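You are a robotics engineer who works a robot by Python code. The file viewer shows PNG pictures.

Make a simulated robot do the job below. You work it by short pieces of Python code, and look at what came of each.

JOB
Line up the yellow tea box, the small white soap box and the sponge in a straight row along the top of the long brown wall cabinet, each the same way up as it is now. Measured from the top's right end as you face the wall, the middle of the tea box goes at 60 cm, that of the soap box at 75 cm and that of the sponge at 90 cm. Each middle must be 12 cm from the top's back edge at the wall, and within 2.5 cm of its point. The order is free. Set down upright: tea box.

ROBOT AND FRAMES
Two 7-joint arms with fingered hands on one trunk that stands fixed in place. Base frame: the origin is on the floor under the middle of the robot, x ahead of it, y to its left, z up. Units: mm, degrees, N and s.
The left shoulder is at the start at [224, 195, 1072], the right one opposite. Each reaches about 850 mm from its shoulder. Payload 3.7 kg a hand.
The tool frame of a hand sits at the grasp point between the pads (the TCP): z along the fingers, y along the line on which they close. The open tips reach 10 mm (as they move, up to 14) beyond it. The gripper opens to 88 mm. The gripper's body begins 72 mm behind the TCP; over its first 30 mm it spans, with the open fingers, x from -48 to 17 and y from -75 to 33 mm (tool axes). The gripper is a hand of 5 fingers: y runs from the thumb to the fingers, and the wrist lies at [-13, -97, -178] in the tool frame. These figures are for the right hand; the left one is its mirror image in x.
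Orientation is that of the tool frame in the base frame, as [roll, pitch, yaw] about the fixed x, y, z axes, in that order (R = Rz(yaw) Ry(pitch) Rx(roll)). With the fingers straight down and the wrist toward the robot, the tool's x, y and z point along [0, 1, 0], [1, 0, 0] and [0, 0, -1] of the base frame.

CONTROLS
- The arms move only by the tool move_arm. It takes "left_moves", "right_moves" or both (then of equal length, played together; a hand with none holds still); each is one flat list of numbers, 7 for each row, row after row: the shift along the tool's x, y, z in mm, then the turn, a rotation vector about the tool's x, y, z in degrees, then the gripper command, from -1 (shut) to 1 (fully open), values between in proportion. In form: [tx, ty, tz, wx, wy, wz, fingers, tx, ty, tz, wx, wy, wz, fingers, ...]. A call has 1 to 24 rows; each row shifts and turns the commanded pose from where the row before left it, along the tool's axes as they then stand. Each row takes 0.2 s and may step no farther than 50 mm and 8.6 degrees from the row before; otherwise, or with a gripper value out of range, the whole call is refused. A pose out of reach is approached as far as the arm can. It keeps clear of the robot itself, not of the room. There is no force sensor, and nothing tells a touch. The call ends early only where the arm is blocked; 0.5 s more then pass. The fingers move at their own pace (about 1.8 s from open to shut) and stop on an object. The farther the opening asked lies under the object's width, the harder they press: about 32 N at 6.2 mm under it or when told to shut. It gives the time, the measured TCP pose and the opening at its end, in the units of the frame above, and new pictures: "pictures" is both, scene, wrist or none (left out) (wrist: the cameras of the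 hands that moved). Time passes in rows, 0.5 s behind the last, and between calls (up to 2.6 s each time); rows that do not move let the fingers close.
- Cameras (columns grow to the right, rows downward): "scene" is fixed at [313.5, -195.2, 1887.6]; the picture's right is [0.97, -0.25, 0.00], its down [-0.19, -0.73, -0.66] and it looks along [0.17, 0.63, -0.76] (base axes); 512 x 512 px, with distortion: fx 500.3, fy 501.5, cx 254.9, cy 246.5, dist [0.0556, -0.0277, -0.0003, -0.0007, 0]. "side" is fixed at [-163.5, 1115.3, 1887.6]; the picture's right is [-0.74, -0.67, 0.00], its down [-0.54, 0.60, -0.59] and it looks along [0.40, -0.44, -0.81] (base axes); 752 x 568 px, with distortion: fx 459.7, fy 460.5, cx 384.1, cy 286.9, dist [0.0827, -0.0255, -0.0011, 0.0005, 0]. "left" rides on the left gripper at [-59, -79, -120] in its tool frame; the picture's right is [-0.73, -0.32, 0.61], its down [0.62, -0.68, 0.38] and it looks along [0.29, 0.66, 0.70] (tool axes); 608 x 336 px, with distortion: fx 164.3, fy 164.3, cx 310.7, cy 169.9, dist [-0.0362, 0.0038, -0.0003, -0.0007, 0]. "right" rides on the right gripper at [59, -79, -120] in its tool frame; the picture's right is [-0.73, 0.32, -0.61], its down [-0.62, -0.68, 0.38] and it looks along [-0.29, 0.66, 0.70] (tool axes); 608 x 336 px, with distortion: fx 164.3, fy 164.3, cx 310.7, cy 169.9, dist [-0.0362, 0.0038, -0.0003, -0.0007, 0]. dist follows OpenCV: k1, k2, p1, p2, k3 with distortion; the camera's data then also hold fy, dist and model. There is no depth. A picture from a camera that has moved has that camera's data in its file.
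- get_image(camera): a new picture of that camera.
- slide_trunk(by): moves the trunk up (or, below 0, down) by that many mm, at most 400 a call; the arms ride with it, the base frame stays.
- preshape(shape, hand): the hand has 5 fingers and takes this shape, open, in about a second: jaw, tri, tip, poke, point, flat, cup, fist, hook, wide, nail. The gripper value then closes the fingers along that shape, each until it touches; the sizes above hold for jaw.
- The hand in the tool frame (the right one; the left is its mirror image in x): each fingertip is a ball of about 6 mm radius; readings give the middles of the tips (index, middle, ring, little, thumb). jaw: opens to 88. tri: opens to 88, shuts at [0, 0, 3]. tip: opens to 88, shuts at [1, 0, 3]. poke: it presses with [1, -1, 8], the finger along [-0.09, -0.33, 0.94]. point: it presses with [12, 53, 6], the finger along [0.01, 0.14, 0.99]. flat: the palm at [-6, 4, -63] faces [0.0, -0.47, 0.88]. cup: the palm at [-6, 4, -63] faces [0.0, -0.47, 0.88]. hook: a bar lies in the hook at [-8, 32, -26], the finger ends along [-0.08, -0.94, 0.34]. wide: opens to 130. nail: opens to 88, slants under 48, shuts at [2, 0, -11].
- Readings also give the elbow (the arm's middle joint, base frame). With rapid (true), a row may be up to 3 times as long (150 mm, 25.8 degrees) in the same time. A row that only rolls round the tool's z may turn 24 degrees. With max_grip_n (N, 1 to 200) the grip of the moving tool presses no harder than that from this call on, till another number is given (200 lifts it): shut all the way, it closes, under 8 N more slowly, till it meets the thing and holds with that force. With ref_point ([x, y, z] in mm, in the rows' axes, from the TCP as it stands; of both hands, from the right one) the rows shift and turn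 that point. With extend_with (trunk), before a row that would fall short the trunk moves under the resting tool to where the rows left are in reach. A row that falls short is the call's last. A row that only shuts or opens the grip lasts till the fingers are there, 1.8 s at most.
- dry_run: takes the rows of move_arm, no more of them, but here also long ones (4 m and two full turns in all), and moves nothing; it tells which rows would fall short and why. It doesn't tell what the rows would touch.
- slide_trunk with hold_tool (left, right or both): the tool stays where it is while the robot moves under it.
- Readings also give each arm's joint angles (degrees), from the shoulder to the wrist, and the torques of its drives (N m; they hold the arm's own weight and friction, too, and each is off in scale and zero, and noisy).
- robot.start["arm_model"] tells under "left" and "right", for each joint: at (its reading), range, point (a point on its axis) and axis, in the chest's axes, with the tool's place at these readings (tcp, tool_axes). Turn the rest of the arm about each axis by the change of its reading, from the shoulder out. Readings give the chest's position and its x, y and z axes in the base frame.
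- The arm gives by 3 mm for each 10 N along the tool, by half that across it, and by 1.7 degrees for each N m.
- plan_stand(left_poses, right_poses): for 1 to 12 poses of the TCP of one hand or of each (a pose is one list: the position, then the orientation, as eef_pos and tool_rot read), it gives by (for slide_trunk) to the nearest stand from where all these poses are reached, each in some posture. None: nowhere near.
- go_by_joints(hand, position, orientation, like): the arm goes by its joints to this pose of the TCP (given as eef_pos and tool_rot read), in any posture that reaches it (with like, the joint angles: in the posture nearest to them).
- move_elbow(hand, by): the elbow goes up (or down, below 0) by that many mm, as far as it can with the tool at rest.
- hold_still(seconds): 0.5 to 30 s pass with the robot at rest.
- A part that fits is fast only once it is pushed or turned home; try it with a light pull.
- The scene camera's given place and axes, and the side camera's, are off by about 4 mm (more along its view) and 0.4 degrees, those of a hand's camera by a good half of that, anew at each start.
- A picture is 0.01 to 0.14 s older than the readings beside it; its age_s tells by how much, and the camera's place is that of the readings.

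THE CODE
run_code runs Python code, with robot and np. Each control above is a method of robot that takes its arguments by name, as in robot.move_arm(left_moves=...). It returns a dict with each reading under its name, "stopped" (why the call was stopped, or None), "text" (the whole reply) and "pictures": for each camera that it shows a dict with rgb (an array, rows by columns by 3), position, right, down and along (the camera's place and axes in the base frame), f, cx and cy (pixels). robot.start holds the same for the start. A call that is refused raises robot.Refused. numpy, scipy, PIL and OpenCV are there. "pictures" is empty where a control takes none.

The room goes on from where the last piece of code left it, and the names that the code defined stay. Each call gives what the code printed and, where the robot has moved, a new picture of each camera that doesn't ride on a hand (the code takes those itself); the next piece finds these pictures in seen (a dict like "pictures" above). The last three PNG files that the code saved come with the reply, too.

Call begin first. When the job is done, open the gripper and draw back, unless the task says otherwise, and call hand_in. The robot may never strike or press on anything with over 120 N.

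Request:
begin()

```text
The code runs in /workdir/runs/start0.
clock: 0.0
left_eef_pos: [379.8, 460.5, 1154.6]
left_tool_rot: [-180.0, 0.0, 90.0]
left_opening: 87.5
left_shape: jaw
left_fingertips: [[-4.5, 49.8, 1.8], [9.0, 50.1, 2.5], [23.4, 50.2, -0.7], [36.2, 48.6, -15.8], [-0.2, -49.9, 1.6]]
left_joint angles: [-27.4, 73.5, 130.8, 117.2, 107.9, -115.2, 15.8]
left_joint torques: [-0.24, 5.89, 3.87, -1.67, -0.1, 0.37, 0.04]
left_elbow: [148.5, 521.2, 1056.3]
right_eef_pos: [427.2, 60.7, 1187.2]
right_tool_rot: [-180.0, 0.0, 90.0]
right_opening: 87.6
right_shape: jaw
right_fingertips: [[5.0, 48.4, 1.9], [-9.0, 50.1, 2.9], [-23.5, 50.2, 0.8], [-35.6, 48.1, -16.8], [-0.4, -49.7, 1.2]]
right_joint angles: [166.5, 8.6, -60.9, 114.8, -73.6, 115.2, -69.3]
right_joint torques: [12.87, 2.33, 4.86, -4.11, -0.1, 0.17, 0.04]
right_elbow: [469.8, -218.1, 1298.2]
trunk travel left (down, up): [-100.0, 316.0]
chest position: [207.3, 0.3, 1082.7]
chest axes: [[0.8044, 0.0003, -0.5941], [-0.0004, 1.0, 0.0], [0.5941, 0.0002, 0.8044]]
at 0 s; pictures: scene, side
```

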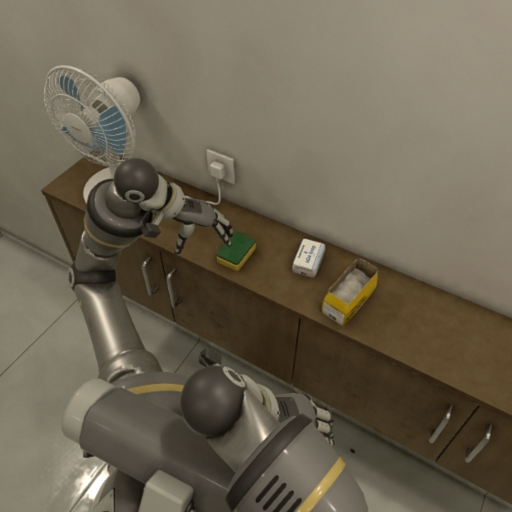

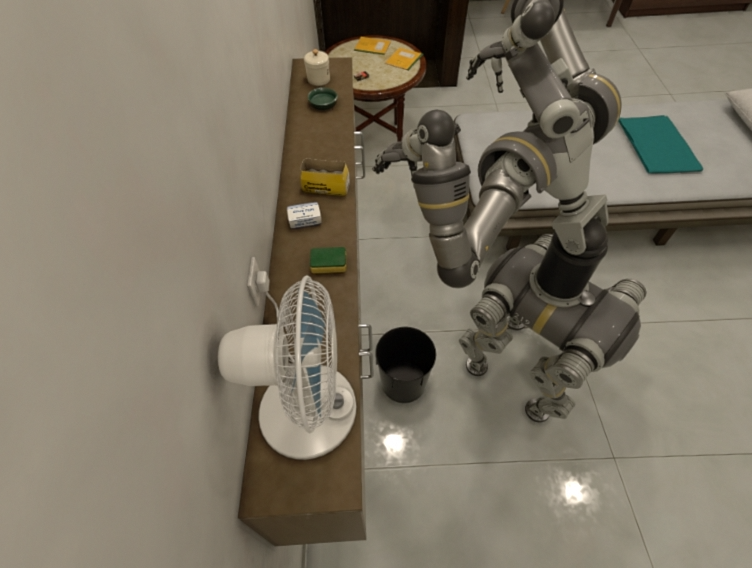

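```python
import numpy as np, cv2
from PIL import Image
print(robot.start.keys())
print(robot.start['text'])
print(robot.start['arm_model'])
for k,v in robot.start['pictures'].items():
    print(k,{a:b for a,b in v.items() if a!='rgb'})
def grab(c):
    r=robot.get_image(camera=c)
    return r['pictures'][c]
P={c:grab(c) for c in ['scene','side','left','right']}
for k,v in P.items():
    print(k,{a:b for a,b in v.items() if a!='rgb'})
def save(p,name,s=2,box=None):
    im=Image.fromarray(p['rgb'].astype(np.uint8))
    if box: im=im.crop(box)
    im=im.resize((int(im.width*s),int(im.height*s)),Image.BICUBIC)
    im.save(name)
save(P['left'],'l.png');save(P['right'],'r.png');save(P['side'],'s.png',2)
```

```text
dict_keys(['stopped', 'text', 'clock', 'left_eef_pos', 'left_tool_rot', 'left_opening', 'left_shape', 'left_fingertips', 'left_joint angles', 'left_joint torques', 'left_elbow', 'right_eef_pos', 'right_tool_rot', 'right_opening', 'right_shape', 'right_fingertips', 'right_joint angles', 'right_joint torques', 'right_elbow', 'trunk travel left (down, up)', 'chest position', 'chest axes', 'pictures', 'arm_model'])
clock: 0.0
left_eef_pos: [379.8, 460.5, 1154.6]
left_tool_rot: [-180.0, 0.0, 90.0]
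left_opening: 87.5
left_shape: jaw
left_fingertips: [[-4.5, 49.8, 1.8], [9.0, 50.1, 2.5], [23.4, 50.2, -0.7], [36.2, 48.6, -15.8], [-0.2, -49.9, 1.6]]
left_joint angles: [-27.4, 73.5, 130.8, 117.2, 107.9, -115.2, 15.8]
left_joint torques: [-0.24, 5.89, 3.87, -1.67, -0.1, 0.37, 0.04]
left_elbow: [148.5, 521.2, 1056.3]
right_eef_pos: [427.2, 60.7, 1187.2]
right_tool_rot: [-180.0, 0.0, 90.0]
right_opening: 87.6
right_shape: jaw
right_fingertips: [[5.0, 48.4, 1.9], [-9.0, 50.1, 2.9], [-23.5, 50.2, 0.8], [-35.6, 48.1, -16.8], [-0.4, -49.7, 1.2]]
right_joint angles: [166.5, 8.6, -60.9, 114.8, -73.6, 115.2, -69.3]
right_joint torques: [12.87, 2.33, 4.86, -4.11, -0.1, 0.17, 0.04]
right_elbow: [469.8, -218.1, 1298.2]
trunk travel left (down, up): [-100.0, 316.0]
chest position: [207.3, 0.3, 1082.7]
chest axes: [[0.8044, 0.0003, -0.5941], [-0.0004, 1.0, 0.0], [0.5941, 0.0002, 0.8044]]
{'left': {'at': [-27.37, 73.51, 130.77, 117.17, 107.88, -115.17, 15.83], 'range': [[-66.0, 170.0], [-23.0, 147.0], [-147.0, 147.0], [2.0, 144.0], [-164.0, 164.0], [-115.0, 115.0], [-172.0, 172.0]], 'point': [[20.0, 125.0, 0.0], [20.0, 195.0, 0.0], [7.0, 290.7, -25.2], [-30.8, 520.6, -55.5], [-53.3, 524.9, 44.7], [-86.6, 473.3, 244.3], [-33.9, 473.3, 228.7]], 'axis': [[0.0, -1.0, 0.0], [0.8881, 0.0, -0.4597], [0.1305, -0.9589, 0.252], [0.9604, 0.1853, 0.208], [0.1594, 0.2467, -0.9559], [-0.0774, -0.9622, -0.2612], [-0.9585, -0.0003, 0.285]], 'slides': [False, False, False, False, False, False, False], 'tcp': [96.9, 460.8, 158.9], 'tool_axes': [[-0.0003, 1.0, -0.0002], [0.8044, 0.0004, 0.594], [0.594, 0.0, -0.8044]]}, 'right': {'at': [166.48, 8.56, -60.87, 114.81, -73.63, 115.16, -69.29], 'range': [[-66.0, 170.0], [-23.0, 147.0], [-147.0, 147.0], [2.0, 144.0], [-164.0, 164.0], [-115.0, 115.0], [-172.0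, 172.0]], 'point': [[20.0, -125.0, 0.0], [20.0, -195.0, 0.0], [43.1, -209.9, 96.0], [83.6, -218.6, 327.2], [35.3, -128.6, 338.2], [-69.0, 48.2, 299.4], [-16.3, 48.2, 283.7]], 'axis': [[0.0, -1.0, 0.0], [0.9723, 0.0, -0.2337], [0.2311, -0.1489, 0.9615], [-0.8662, -0.4814, 0.1337], [-0.4991, 0.8465, -0.1854], [-0.2671, -0.3538, -0.8964], [0.9583, 0.0001, -0.2856]], 'slides': [False, False, False, False, False, False, False], 'tcp': [114.5, 60.8, 213.8], 'tool_axes': [[-0.0002, 1.0, -0.0002], [0.8048, 0.0003, 0.5935], [0.5935, 0.0, -0.8048]]}}
scene {'position': array([ 313.5, -195.2, 1887.6]), 'right': array([ 0.967 , -0.2549,  0.    ]), 'down': array([-0.1924, -0.7301, -0.6557]), 'along': array([ 0.1671,  0.6341, -0.755 ]), 'f': 500.3, 'cx': 254.9, 'cy': 246.5, 'fy': 501.5, 'dist': array([ 0.0556, -0.0277, -0.0003, -0.0007,  0.    ]), 'model': 'radial', 'age_s': 0.037}
right {'position': array([ 349.4,  121.2, 1308.9]), 'right': array([ 0.323 , -0.7261,  0.607 ]), 'down': array([-0.6801, -0.6241, -0.3848]), 'along': array([ 0.6582, -0.2886, -0.6954]), 'f': 164.3, 'cx': 310.7, 'cy': 169.9, 'fy': 164.3, 'dist': array([-0.0362,  0.0038, -0.0003, -0.0007,  0.    ]), 'model': 'radial', 'age_s': 0.038}
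left {'position': array([ 300.9,  403.2, 1275. ]), 'right': array([-0.3243, -0.7253, -0.6072]), 'down': array([-0.6813,  0.6244, -0.382 ]), 'along': array([ 0.6562,  0.2898, -0.6966]), 'f': 164.3, 'cx': 310.7, 'cy': 169.9, 'fy': 164.3, 'dist': array([-0.0362,  0.0038, -0.0003, -0.0007,  0.    ]), 'model': 'radial', 'age_s': 0.048}
side {'position': array([-163.5, 1115.3, 1887.6]), 'right': array([-0.7413, -0.6711,  0.    ]), 'down': array([-0.5403,  0.5968, -0.5931]), 'along': array([ 0.3981, -0.4397, -0.8051]), 'f': 459.7, 'cx': 384.1, 'cy': 286.9, 'fy': 460.5, 'dist': array([ 0.0827, -0.0255, -0.0011,  0.0005,  0.    ]), 'model': 'radial', 'age_s': 0.032}
scene {'position': array([ 313.5, -195.2, 1887.6]), 'right': array([ 0.967 , -0.2549,  0.    ]), 'down': array([-0.1924, -0.7301, -0.6557]), 'along': array([ 0.1671,  0.6341, -0.755 ]), 'f': 500.3, 'cx': 254.9, 'cy': 246.5, 'fy': 501.5, 'dist': array([ 0.0556, -0.0277, -0.0003, -0.0007,  0.    ]), 'model': 'radial', 'age_s': 0.037}
side {'position': array([-163.5, 1115.3, 1887.6]), 'right': array([-0.7413, -0.6711,  0.    ]), 'down': array([-0.5403,  0.5968, -0.5931]), 'along': array([ 0.3981, -0.4397, -0.8051]), 'f': 459.7, 'cx': 384.1, 'cy': 286.9, 'fy': 460.5, 'dist': array([ 0.0827, -0.0255, -0.0011,  0.0005,  0.    ]), 'model': 'radial', 'age_s': 0.032}
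left {'position': array([ 300.9,  403.2, 1275. ]), 'right': array([-0.3243, -0.7253, -0.6072]), 'down': array([-0.6813,  0.6244, -0.382 ]), 'along': array([ 0.6562,  0.2898, -0.6966]), 'f': 164.3, 'cx': 310.7, 'cy': 169.9, 'fy': 164.3, 'dist': array([-0.0362,  0.0038, -0.0003, -0.0007,  0.    ]), 'model': 'radial', 'age_s': 0.048}
right {'position': array([ 349.4,  121.2, 1308.9]), 'right': array([ 0.323 , -0.7261,  0.607 ]), 'down': array([-0.6801, -0.6241, -0.3848]), 'along': array([ 0.6582, -0.2886, -0.6954]), 'f': 164.3, 'cx': 310.7, 'cy': 169.9, 'fy': 164.3, 'dist': array([-0.0362,  0.0038, -0.0003, -0.0007,  0.    ]), 'model': 'radial', 'age_s': 0.038}
at 0 s; pictures: l.png, r.png, s.png
```

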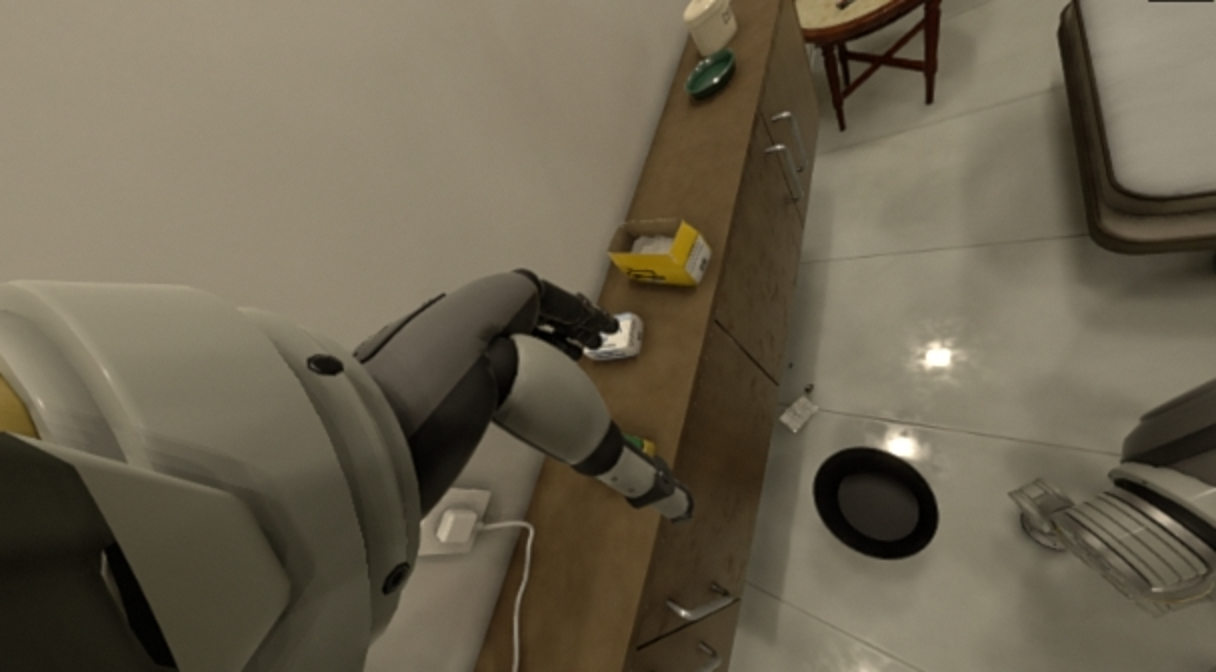

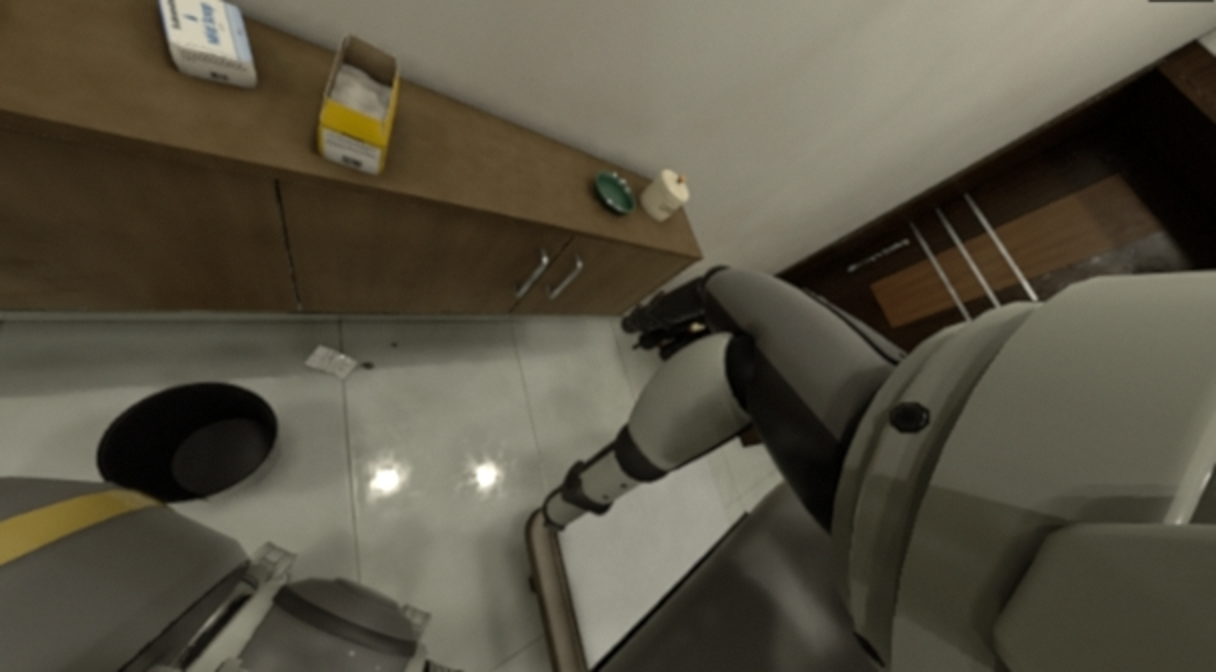

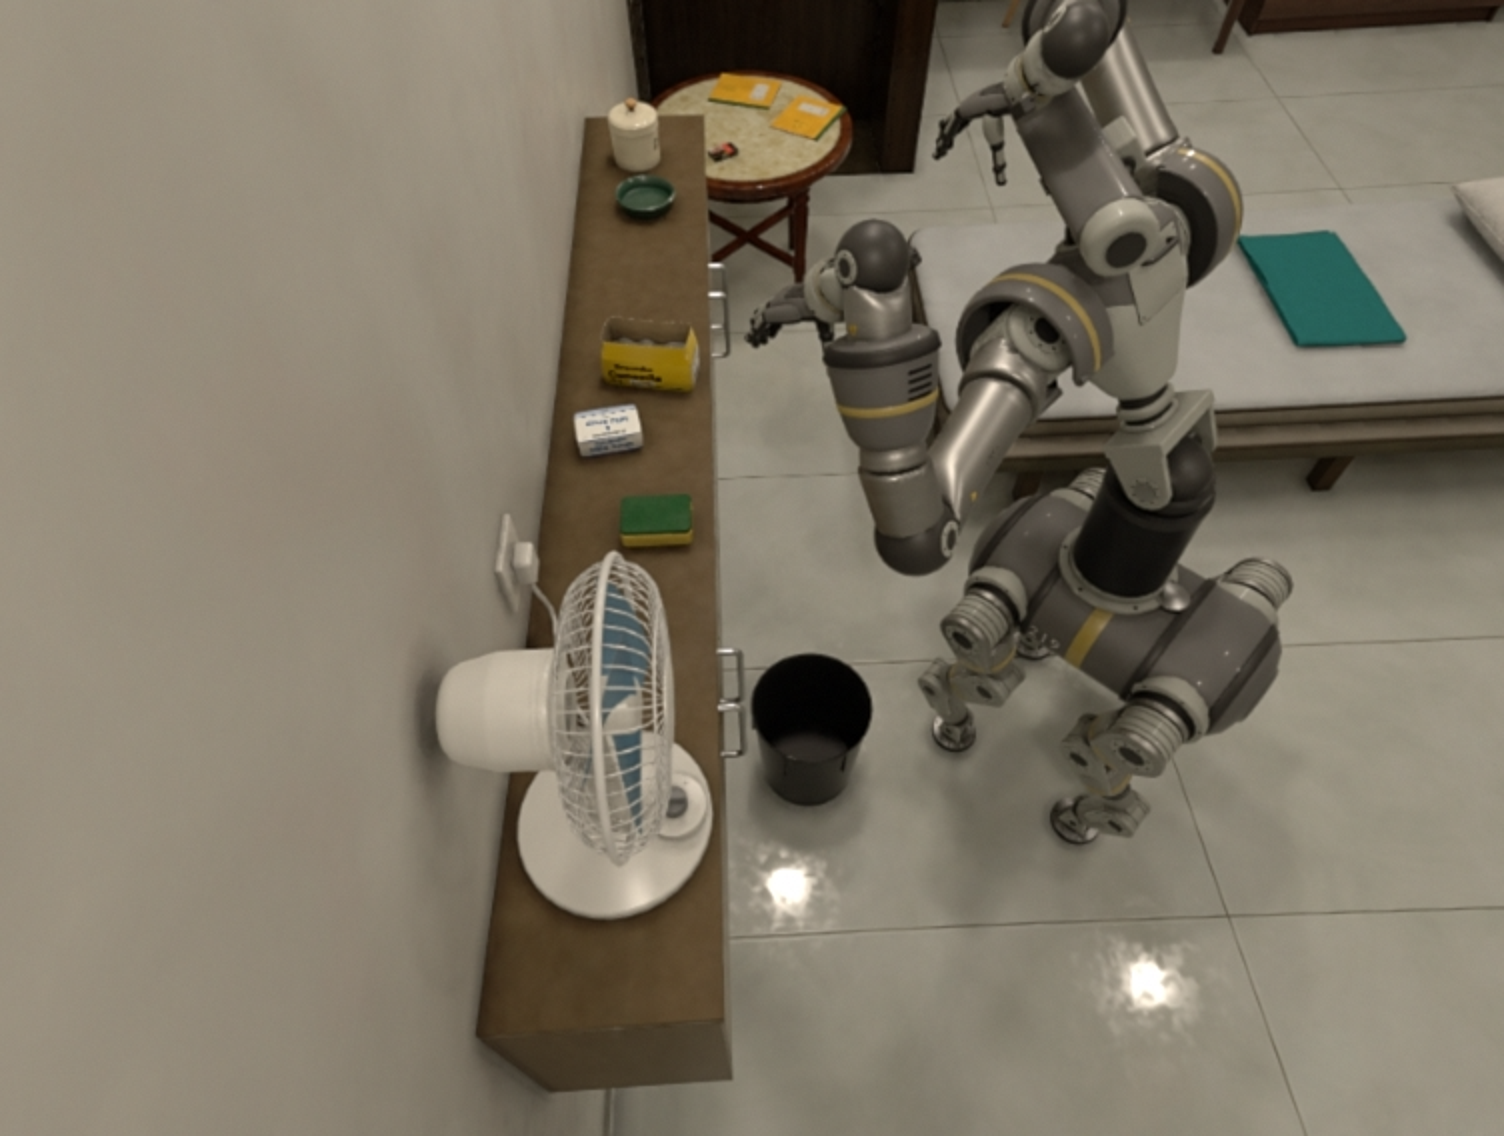

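```python
from PIL import ImageDraw
from scipy.spatial.transform import Rotation as Rot
from scipy.optimize import least_squares
np.set_printoptions(precision=2,suppress=True,linewidth=160)
def Kof(p): return np.array([[p['f'],0,p['cx']],[0,p.get('fy',p['f']),p['cy']],[0,0,1.]])
def Rof(p): return np.array([p['right'],p['down'],p['along']])
def ray(p,uv):
    u=cv2.undistortPointsIter(np.array([[uv]],float),Kof(p),np.array(p['dist'],float),None,None,(cv2.TERM_CRITERIA_COUNT|cv2.TERM_CRITERIA_EPS,100,1e-9))[0,0]
    d=Rof(p).T@np.array([u[0],u[1],1.]); return np.array(p['position'],float),d/np.linalg.norm(d)
def proj(p,X):
    X=np.atleast_2d(np.array(X,float)); Xc=(X-p['position'])@Rof(p).T
    uv,_=cv2.projectPoints(Xc,np.zeros(3),np.zeros(3),Kof(p),np.array(p['dist'],float))
    return uv[:,0]
def onz(p,uv,z):
    o,d=ray(p,uv); return o+d*(z-o[2])/d[2]
def tri(obs):
    A=np.zeros((3,3));b=np.zeros(3);rs=[]
    for p,uv in obs:
        o,d=ray(p,uv);M=np.eye(3)-np.outer(d,d);A+=M;b+=M@o;rs.append((o,M))
    X=np.linalg.solve(A,b)
    return X,np.array([np.linalg.norm(M@(X-o)) for o,M in rs])
def zoom(p,name,box,s=8,step=10,pts=None,lines=None):
    x0,y0,x1,y1=box
    im=Image.fromarray(p['rgb'].astype(np.uint8)).crop(box).resize((int((x1-x0)*s),int((y1-y0)*s)),Image.BICUBIC)
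    d=ImageDraw.Draw(im)
    T=lambda u,v:((u-x0+.5)*s,(v-y0+.5)*s)
    for u in range(-(-x0//step)*step,x1,step):
        X=T(u,0)[0]; d.line([(X,0),(X,8)],fill=(255,255,0)); d.text((X+2,8),str(u),fill=(255,255,0))
        for v in range(-(-y0//step)*step,y1,step):
            a,b=T(u,v); d.point([(a,b),(a+1,b),(a,b+1),(a-1,b),(a,b-1)],fill=(0,255,255))
    for v in range(-(-y0//step)*step,y1,step):
        Y=T(0,v)[1]; d.line([(0,Y),(8,Y)],fill=(255,255,0)); d.text((10,Y-5),str(v),fill=(255,255,0))
    if pts is not None:
        for uv in proj(p,pts):
            a,b=T(*uv); d.ellipse([a-3,b-3,a+3,b+3],outline=(255,0,0))
    if lines is not None:
        for A,B in lines:
            q=proj(p,np.linspace(A,B,30)); d.line([T(*uv) for uv in q],fill=(255,0,0))
    im.save(name); return im
P0=P
zoom(P['scene'],'a.png',(205,215,395,335),7)
zoom(P['side'],'b.png',(265,145,375,285),8)
zoom(P['side'],'c.png',(280,40,380,125),10)
```

```text
at 0 s; pictures: a.png, b.png, c.png
```

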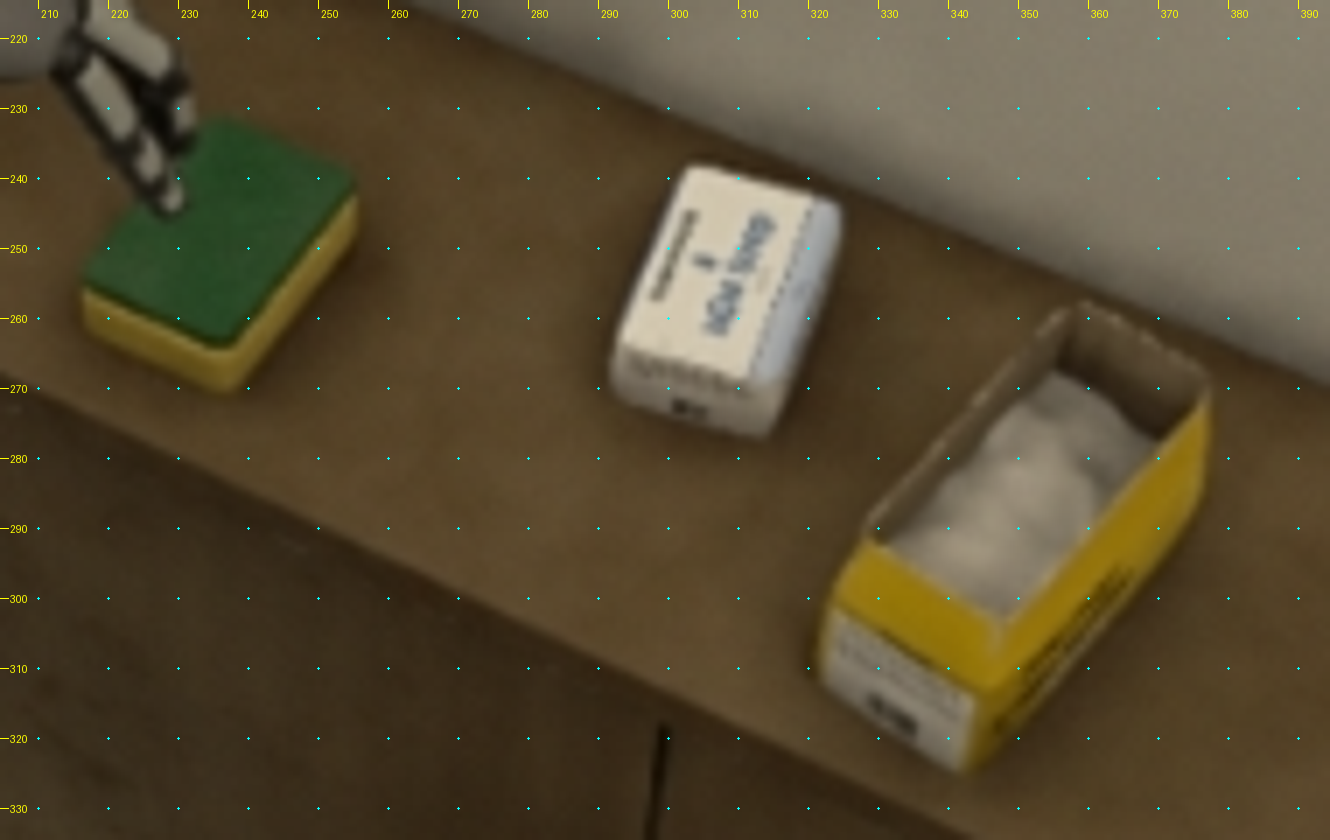

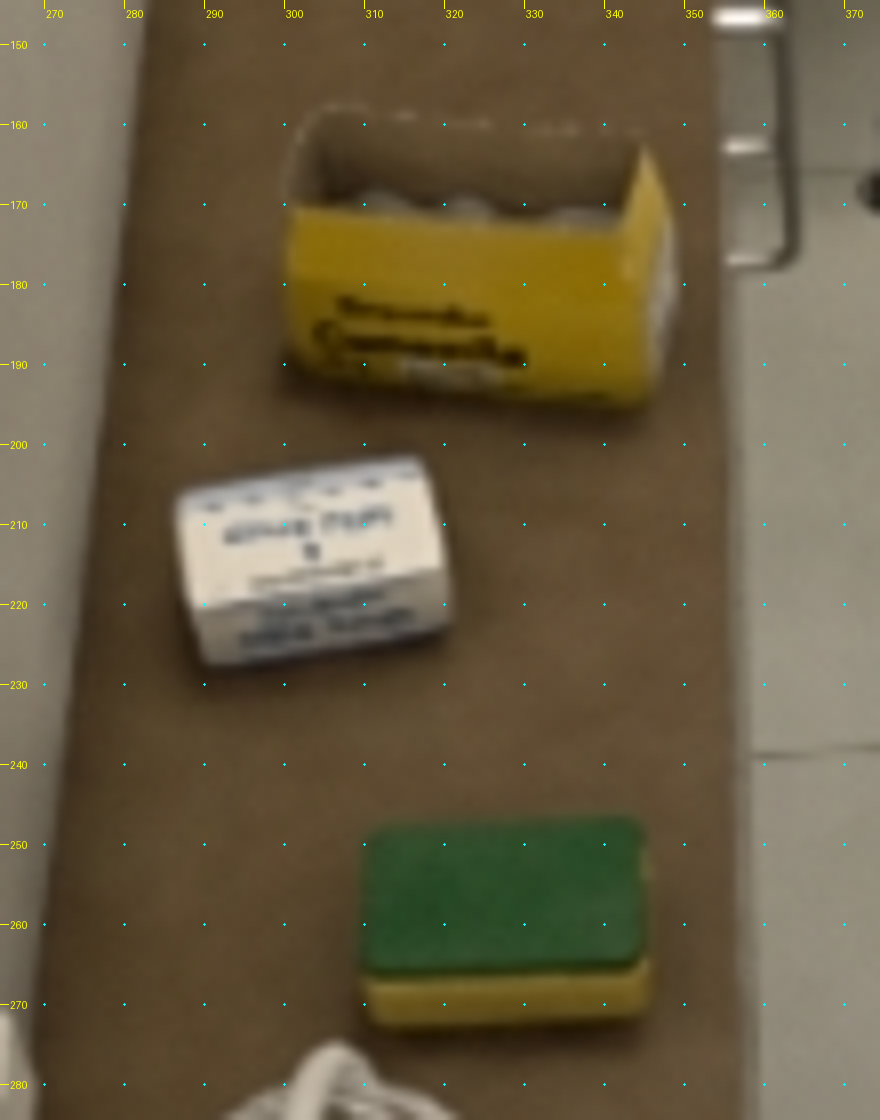

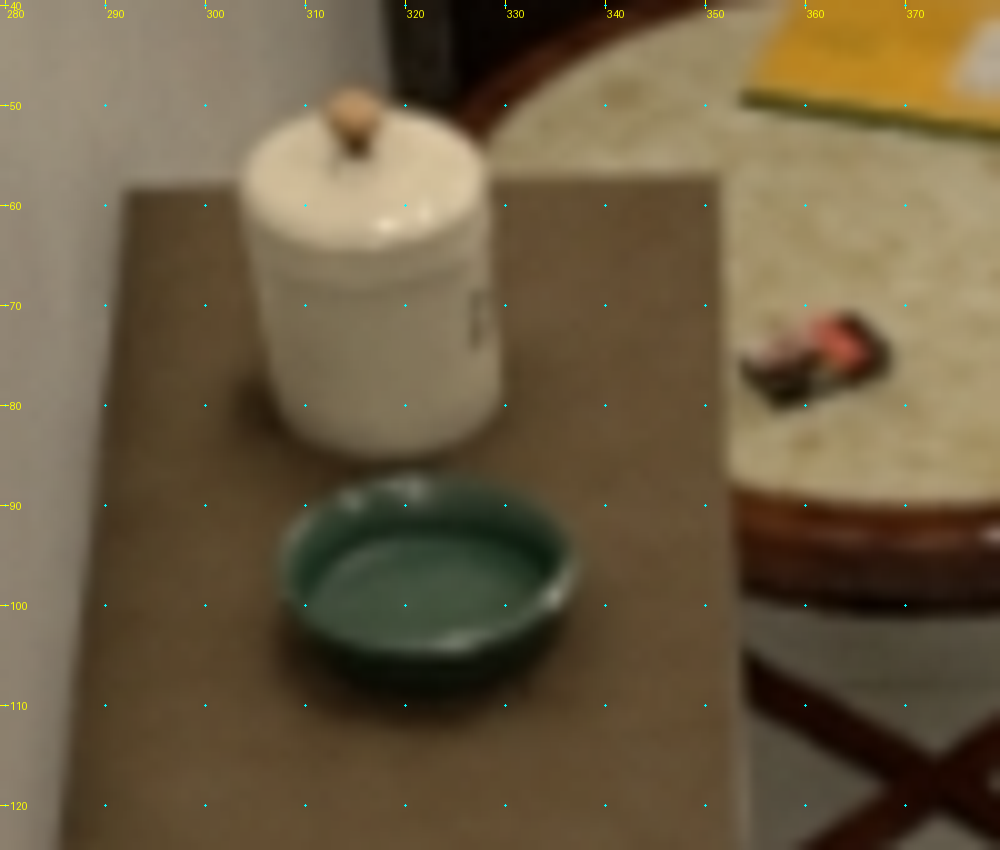

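```python
zoom(P['scene'],'a.png',(30,140,130,230),9)
zoom(P['side'],'b.png',(230,480,380,560),8)
zoom(P['right'],'c.png',(270,65,370,150),10)
```

```text
at 0 s; pictures: a.png, b.png, c.png
```

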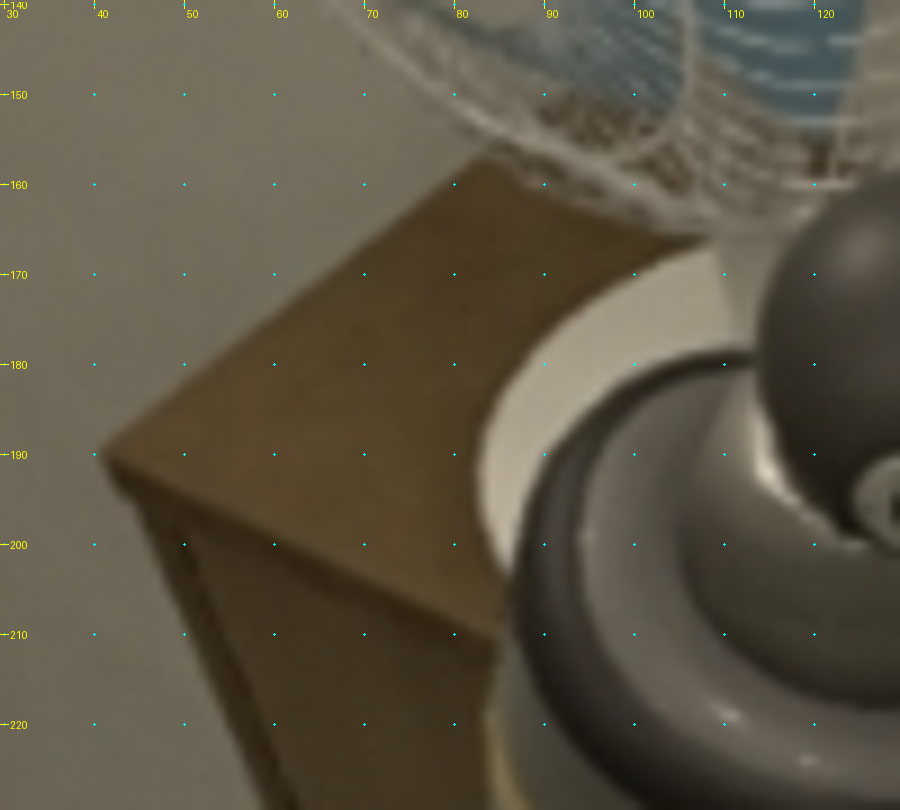

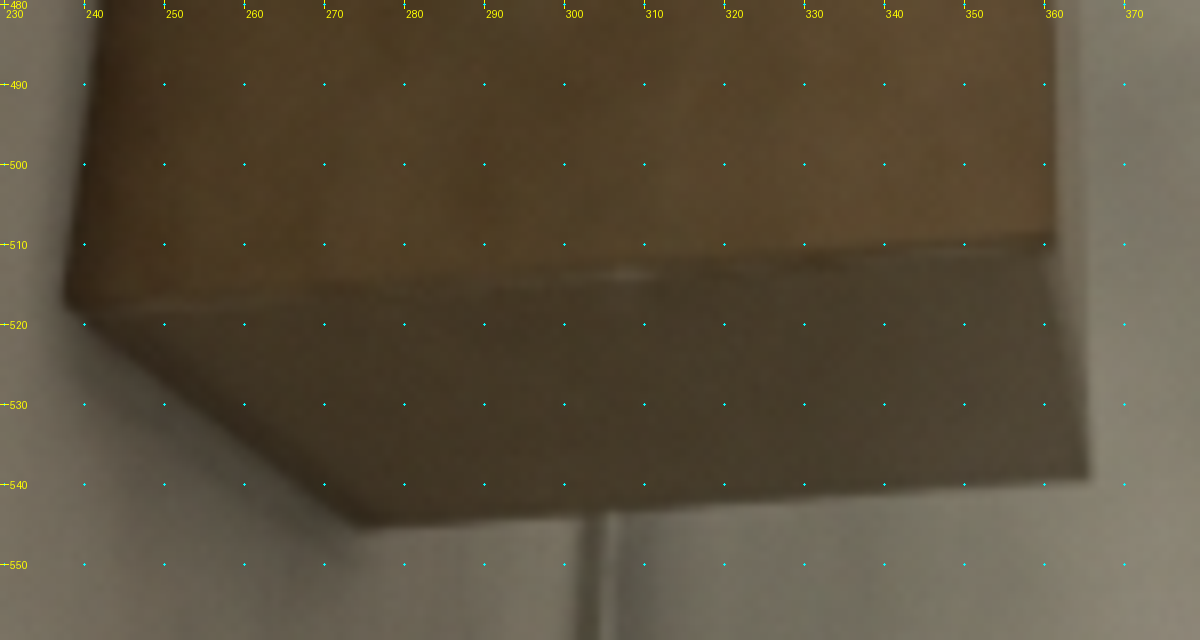

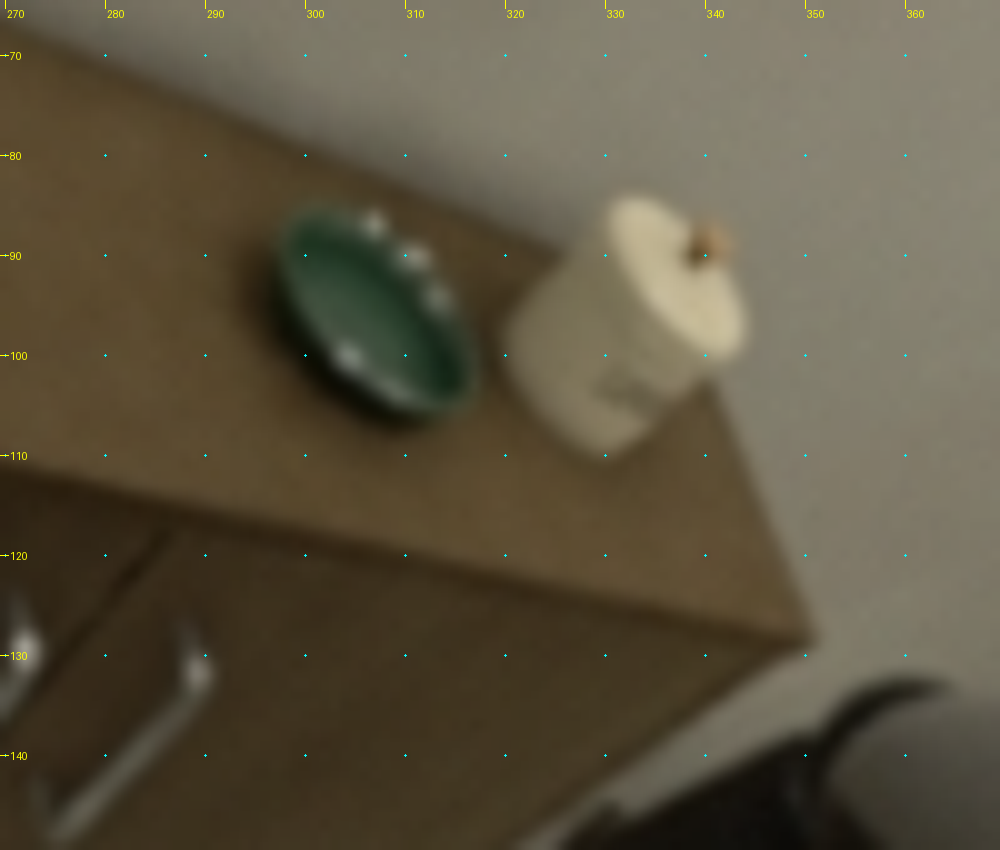

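```python
S,D,L,Rr=P0['scene'],P0['side'],P0['left'],P0['right']
print('front left',tri([(S,(40.5,189.7)),(D,(361.3,508.6))]))
print('front right',tri([(Rr,(351.3,128.2)),(D,(351.5,57))]))
print('jar knob',tri([(Rr,(340.5,89)),(D,(314.8,50.7))]))
print('sponge top c',tri([(S,(235.8,247.6)),(D,(327.3,256.2))]))
print('soap logo',tri([(S,(305.3,252)),(D,(303.4,213.3))]))
print('tea top FR',tri([(S,(347,303.5)),(D,(345,162))]))
print('tea top FL',tri([(S,(328.3,290.5)),(D,(342.5,173.5))]))
print('tea top BL',tri([(S,(357.5,257)),(D,(301,170.5))]))
print('tea top BR',tri([(S,(377.5,268)),(D,(304,157.5))]))
for z in [840,850,860,870]:
    print(z,[onz(D,uv,z) for uv in [(291.7,58.3),(351.5,57),(361.3,508.6),(237.5,517)]])
```

```text
front left (array([  -4.49, 1001.32,  899.29]), array([3.39, 3.39]))
front right (array([1163.82, -157.62,  920.  ]), array([9.5, 9.5]))
jar knob (array([1154.08,   33.3 , 1018.78]), array([9.3, 9.3]))
sponge top c (array([483.74, 620.05, 932.96]), array([7.02, 7.02]))
soap logo (array([647.3 , 557.81, 938.09]), array([7.09, 7.09]))
tea top FR (array([672.23, 357.52, 986.96]), array([8.02, 8.02]))
tea top FL (array([643.18, 399.12, 987.25]), array([6.21, 6.21]))
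tea top BL (array([742.62, 472.83, 987.18]), array([6.02, 6.02]))
tea top BR (array([774.49, 429.62, 990.26]), array([7.71, 7.71]))
840 [array([1470.25,  -94.97,  840.  ]), array([1289.52, -278.42,  840.  ]), array([  8.46, 995.67, 840.  ]), array([ 185.96, 1173.74,  840.  ])]
850 [array([1454.65,  -83.41,  850.  ]), array([1275.65, -265.11,  850.  ]), array([  6.82, 996.81, 850.  ]), array([ 182.63, 1173.19,  850.  ])]
860 [array([1439.06,  -71.86,  860.  ]), array([1261.78, -251.81,  860.  ]), array([  5.18, 997.95, 860.  ]), array([ 179.29, 1172.63,  860.  ])]
870 [array([1423.46,  -60.31,  870.  ]), array([1247.91, -238.5 ,  870.  ]), array([  3.54, 999.1 , 870.  ]), array([ 175.95, 1172.07,  870.  ])]
at 0 s; pictures: none, as the robot has not moved
```

```python
ZT=900.
cs=[onz(D,uv,ZT) for uv in [(291.7,58.3),(351.5,57),(361.3,508.6),(237.5,517)]]
print(cs)
O=cs[0].copy(); O[2]=0
es=(cs[3]-cs[0]+cs[2]-cs[1]); es[2]=0; es/=np.linalg.norm(es); ed=np.array([-es[1],es[0],0]); 
print(es,ed,np.degrees(np.arctan2(es[1],es[0])))
def toC(X): 
    X=np.array(X,float)-O; return np.array([X@es,X@ed,X[...,2]]).T
def fromC(s,d,z): return O+s*es+d*ed+np.array([0,0,z])
print([toC(c) for c in cs])
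for n,o in dict(sponge=[(S,(235.8,247.6)),(D,(327.3,256.2))],soap=[(S,(305.3,252)),(D,(303.4,213.3))],hub=[(S,(76,127)),(D,(318,356))],plug=[(S,(217,167)),(D,(262,277))]).items():
    X,r=tri(o);print(n,X,r,toC(X))
print('sh',toC([224,195,1072]),toC([224,-195,1072]))
def Rm(rpy): return Rot.from_euler('xyz',rpy,degrees=True).as_matrix()
def rpy(R): return Rot.from_matrix(R).as_euler('xyz',degrees=True)
cmd={h:[np.array(robot.start[h+'_eef_pos'],float),Rm(robot.start[h+'_tool_rot'])] for h in ['left','right']}
grip={'left':1.,'right':1.}
def rows_to(p0,R0,p1,R1,g,step=30,astep=6,n=None):
    rv=Rot.from_matrix(R0.T@R1).as_rotvec()
    if n is None: n=int(max(1,np.ceil(np.linalg.norm(p1-p0)/step),np.ceil(np.degrees(np.linalg.norm(rv))/astep)))
    rows=[];R=R0.copy()
    for i in range(n):
        rows.append(list(R.T@((p1-p0)/n))+list(np.degrees(rv/n))+[g])
        R=R@Rot.from_rotvec(rv/n).as_matrix()
    return rows
def flat(rows): return [float(x) for r in rows for x in r]
def dry(h,wps,step=50,astep=8.5):
    p,R=cmd[h];rows=[]
    for q,Q in wps:
        rows+=rows_to(p,R,np.array(q,float),Q,grip[h],n=1); p,R=np.array(q,float),Q
    r=robot.dry_run(**{h+'_moves':flat(rows)}); print(r['text']); return r
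R45=Rm([180,0,45])
r=dry('left',[(fromC(785,140,1100),R45),(fromC(785,140,960),R45),(fromC(600,120,1000),R45),(fromC(600,120,950),R45),(fromC(929,80,1050),R45),(fromC(929,80,920),R45),(fromC(1088,160,1000),R45),(fromC(1088,160,915),R45)])
print(r.keys())
```

```text
[array([1376.68,  -25.65,  900.  ]), array([1206.3 , -198.59,  900.  ]), array([  -1.39, 1002.52,  900.  ]), array([ 165.95, 1170.4 ,  900.  ])]
[-0.71  0.7   0.  ] [-0.7  -0.71  0.  ] 135.25300095537273
[array([  0.,   0., 900.]), array([ -0.74, 242.77, 900.  ]), array([1702.54,  239.9 ,  900.  ]), array([1701.88,    2.87,  900.  ])]
sponge [483.74 620.05 932.96] [7.02 7.02] [1088.74  170.02  932.96]
soap [647.3  557.81 938.09] [7.09 7.09] [928.77  99.08 938.09]
hub [ 167.29  904.59 1158.93] [13.98 13.98] [1513.8   190.71 1158.93]
plug [ 481.91  818.15 1033.74] [5.82 5.82] [1229.5    30.61 1033.74]
sh [ 973.99  654.75 1072.  ] [ 699.44  931.74 1072.  ]
every row is in reach
left fingertips at the last pose, as now bent (base frame): [[523.0, 589.0, 912.0], [534.0, 598.0, 911.0], [544.0, 608.0, 914.0], [551.0, 618.0, 930.0], [457.0, 662.0, 913.0]]
dict_keys(['stopped', 'text', 'every row is in reach', 'left fingertips at the last pose, as now bent (base frame)', 'pictures'])
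at 0 s; pictures: scene, side
```

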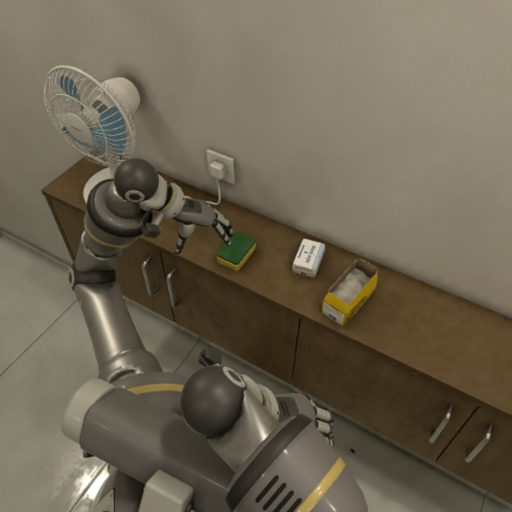

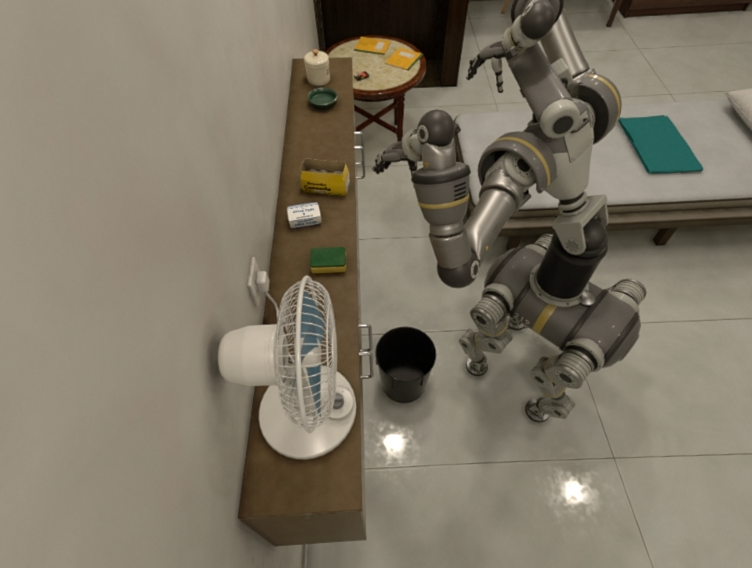

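```python
last=robot.start
def show(r,h):
    print(h,'pos',np.array(r[h+'_eef_pos']),'C',toC(r[h+'_eef_pos']),'rot',r[h+'_tool_rot'],'open',r[h+'_opening'],'\n  elbowC',toC(r[h+'_elbow']),'q',r[h+'_joint angles'],'tau',r[h+'_joint torques'],'\n  chest',r['chest position'],'stopped',r['stopped'],'clock',r['clock'])
def sync(h,r):
    cmd[h]=[np.array(r[h+'_eef_pos'],float),Rm(r[h+'_tool_rot'])]
def move(h,q=None,Q=None,g=None,step=30,astep=6,hold=0,quiet=False,**kw):
    global last
    p,R=cmd[h]
    q=p.copy() if q is None else np.array(q,float); Q=R.copy() if Q is None else Q
    if g is not None: grip[h]=g
    rows=rows_to(p,R,q,Q,grip[h],step,astep)+[[0]*6+[grip[h]]]*hold
    for i in range(0,len(rows),24):
        r=robot.move_arm(**{h+'_moves':flat(rows[i:i+24])},pictures='none',**kw); last=r
        if r['stopped']:
            print('STOPPED',r['text']); sync(h,r); raise RuntimeError('stopped')
    cmd[h]=[q,Q]
    e=np.array(r[h+'_eef_pos'])-q; ea=np.degrees(Rot.from_matrix(Rm(r[h+'_tool_rot'])@Q.T).as_rotvec())
    if not quiet: show(r,h); print('  err',e,ea)
    if np.linalg.norm(e)>8: print(r['text']); raise RuntimeError('far off')
    return r
shots=[]
def snap(cams):
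    out={}
    for c in cams:
        p=grab(c); p['cam']=c; p['state']={k:v for k,v in last.items() if k not in('pictures','text')}; out[c]=p; p['id']=len(shots); shots.append(p)
    return out
for c,p in P0.items():
    p['cam']=c;p['state']={k:v for k,v in robot.start.items() if k not in('pictures','text')};p['id']=len(shots);shots.append(p)
R90=Rm([180,0,90])
dry('right',[([600,-100,1187],R90),([800,-150,1130],R90),([850,-150,1100],R90)])
```

```text
every row is in reach
right fingertips at the last pose, as now bent (base frame): [[899.0, -145.0, 1098.0], [900.0, -159.0, 1097.0], [900.0, -173.0, 1100.0], [898.0, -186.0, 1116.0], [800.0, -150.0, 1099.0]]
at 0 s; pictures: scene, side
```

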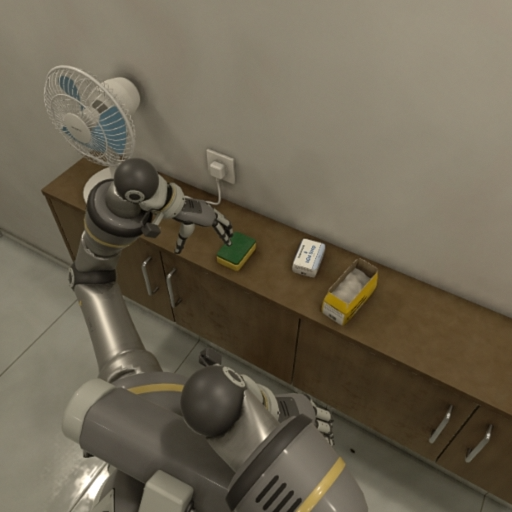

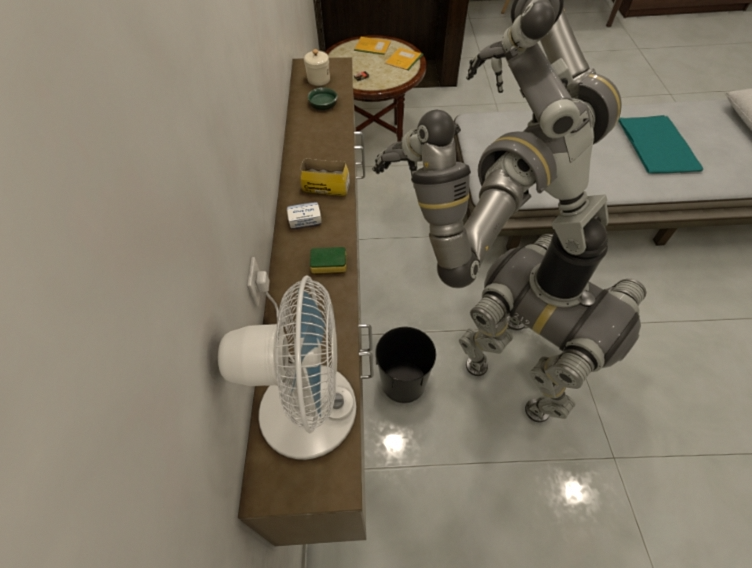

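```python
move('right',[650,50,1150],R90)
A1=snap(['right','scene','side'])
move('right',[850,-130,1100],R90)
A2=snap(['right','scene','side'])
save(A1['right'],'a.png');save(A2['right'],'b.png')
```

```text
right pos [ 649.7   51.2 1149.9] C [ 570.42  457.2  1149.9 ] rot [-179.9, 0.1, 90.1] open 87.7 
  elbowC [ 453.57  770.4  1231.6 ] q [154.6, 14.7, -77.2, 94.7, -98.0, 101.1, -101.9] tau [19.68, 1.63, 6.59, -1.92, -0.23, -0.2, 0.07] 
  chest [208.7, -0.3, 1082.3] stopped None clock 2.1
  err [-0.3  1.2 -0.1] [-0.1  0.1  0.1]
right pos [ 851.2 -129.3 1100.6] C [ 300.24  443.54 1100.6 ] rot [-179.8, 0.0, 90.1] open 87.7 
  elbowC [ 406.14  807.16 1165.4 ] q [143.5, 25.8, -82.1, 65.3, -105.7, 81.8, -140.6] tau [25.97, 0.02, 7.02, 0.23, -0.04, -0.5, 0.1] 
  chest [207.3, -0.2, 1084.8] stopped None clock 4.6
  err [1.2 0.7 0.6] [-0.   0.2  0.1]
at 5 s; pictures: scene, side, a.png, b.png
```

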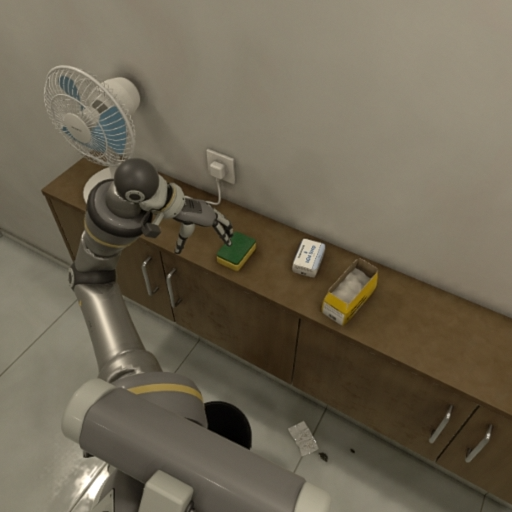

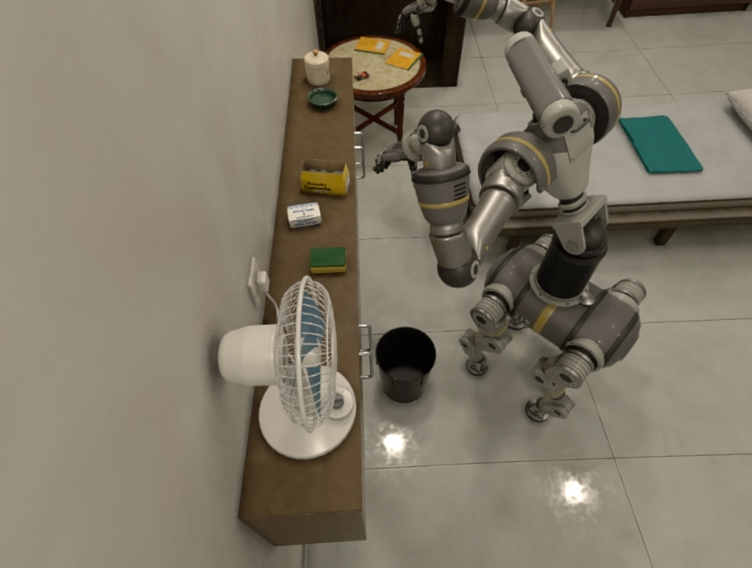

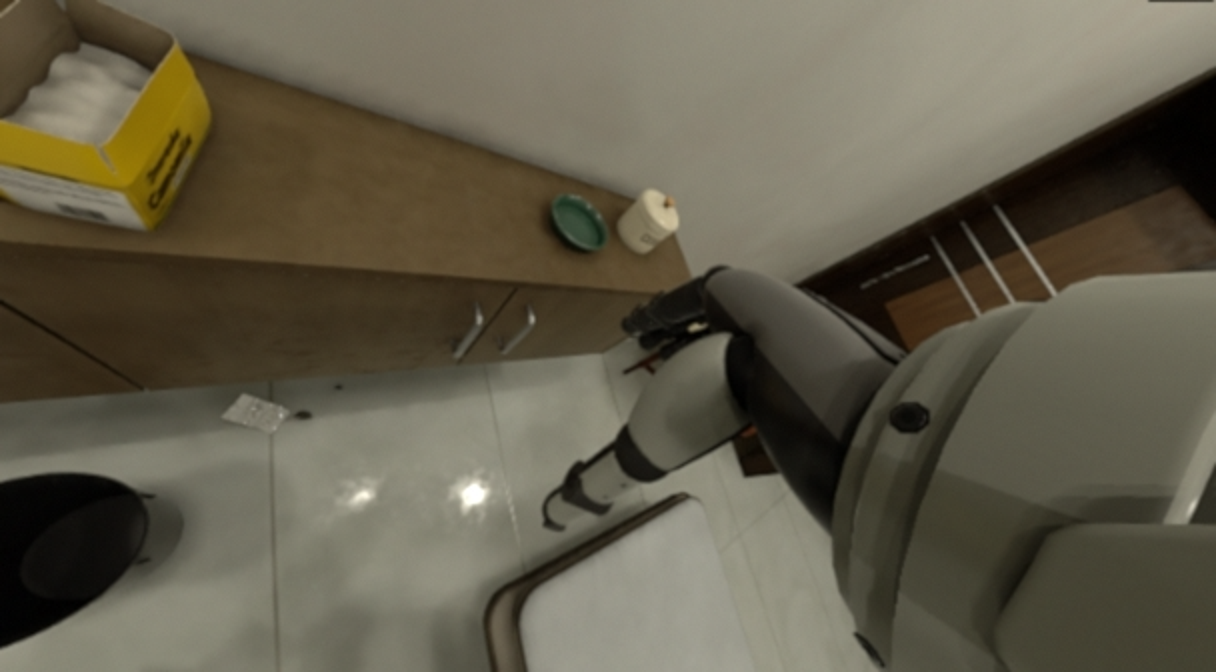

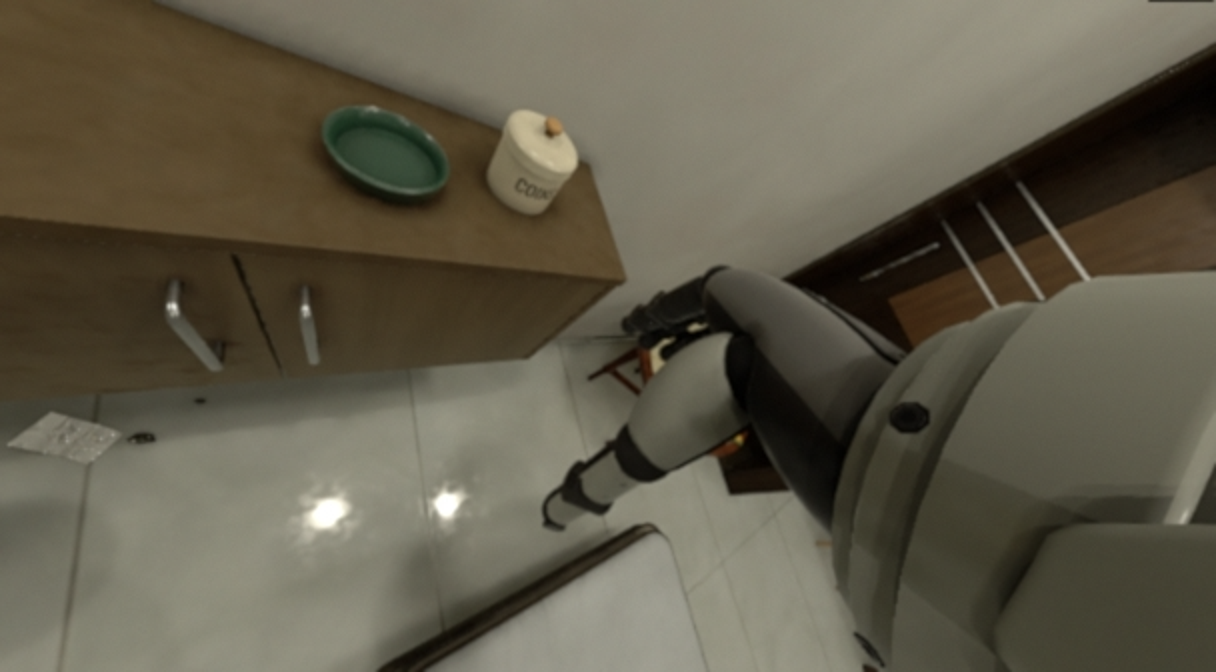

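```python
R80=Rm([180,0,75])
dry('right',[([880,-330,1080],R90),([700,-100,1100],Rm([180,0,110])),([600,150,1130],Rm([180,0,120]))])
move('right',[880,-330,1080],R90)
A3=snap(['right'])
move('right',[700,-100,1100],Rm([180,0,110]))
A4=snap(['right'])
save(A3['right'],'a.png');save(A4['right'],'b.png')
```

```text
every row is in reach
right fingertips at the last pose, as now bent (base frame): [[640.0, 179.0, 1128.0], [648.0, 168.0, 1127.0], [655.0, 156.0, 1130.0], [660.0, 143.0, 1146.0], [557.0, 125.0, 1129.0]]
right pos [ 880.4 -331.  1078.4] C [ 137.51  566.23 1078.4 ] rot [-179.9, -0.1, 90.1] open 87.7 
  elbowC [ 380.25  867.52 1147.7 ] q [140.1, 37.2, -79.1, 48.9, -101.6, 75.4, -168.7] tau [25.23, -1.41, 5.5, 1.43, 0.13, -0.52, 0.07] 
  chest [207.4, -0.1, 1084.8] stopped None clock 6.5
  err [ 0.4 -1.  -1.6] [0.1 0.1 0.1]
right pos [ 700.2  -99.6 1099.6] C [ 428.39  528.75 1099.6 ] rot [-179.9, 0.1, 109.7] open 87.7 
  elbowC [ 379.24  895.67 1160.  ] q [145.1, 41.7, -77.1, 103.6, -96.1, 84.2, -136.1] tau [20.02, -0.14, 7.64, -1.35, 0.03, -0.4, -0.05] 
  chest [209.5, 0.5, 1082.3] stopped None clock 9.1
  err [ 0.2  0.4 -0.4] [-0.13  0.06 -0.3 ]
at 9 s; pictures: scene, side, a.png, b.png
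```

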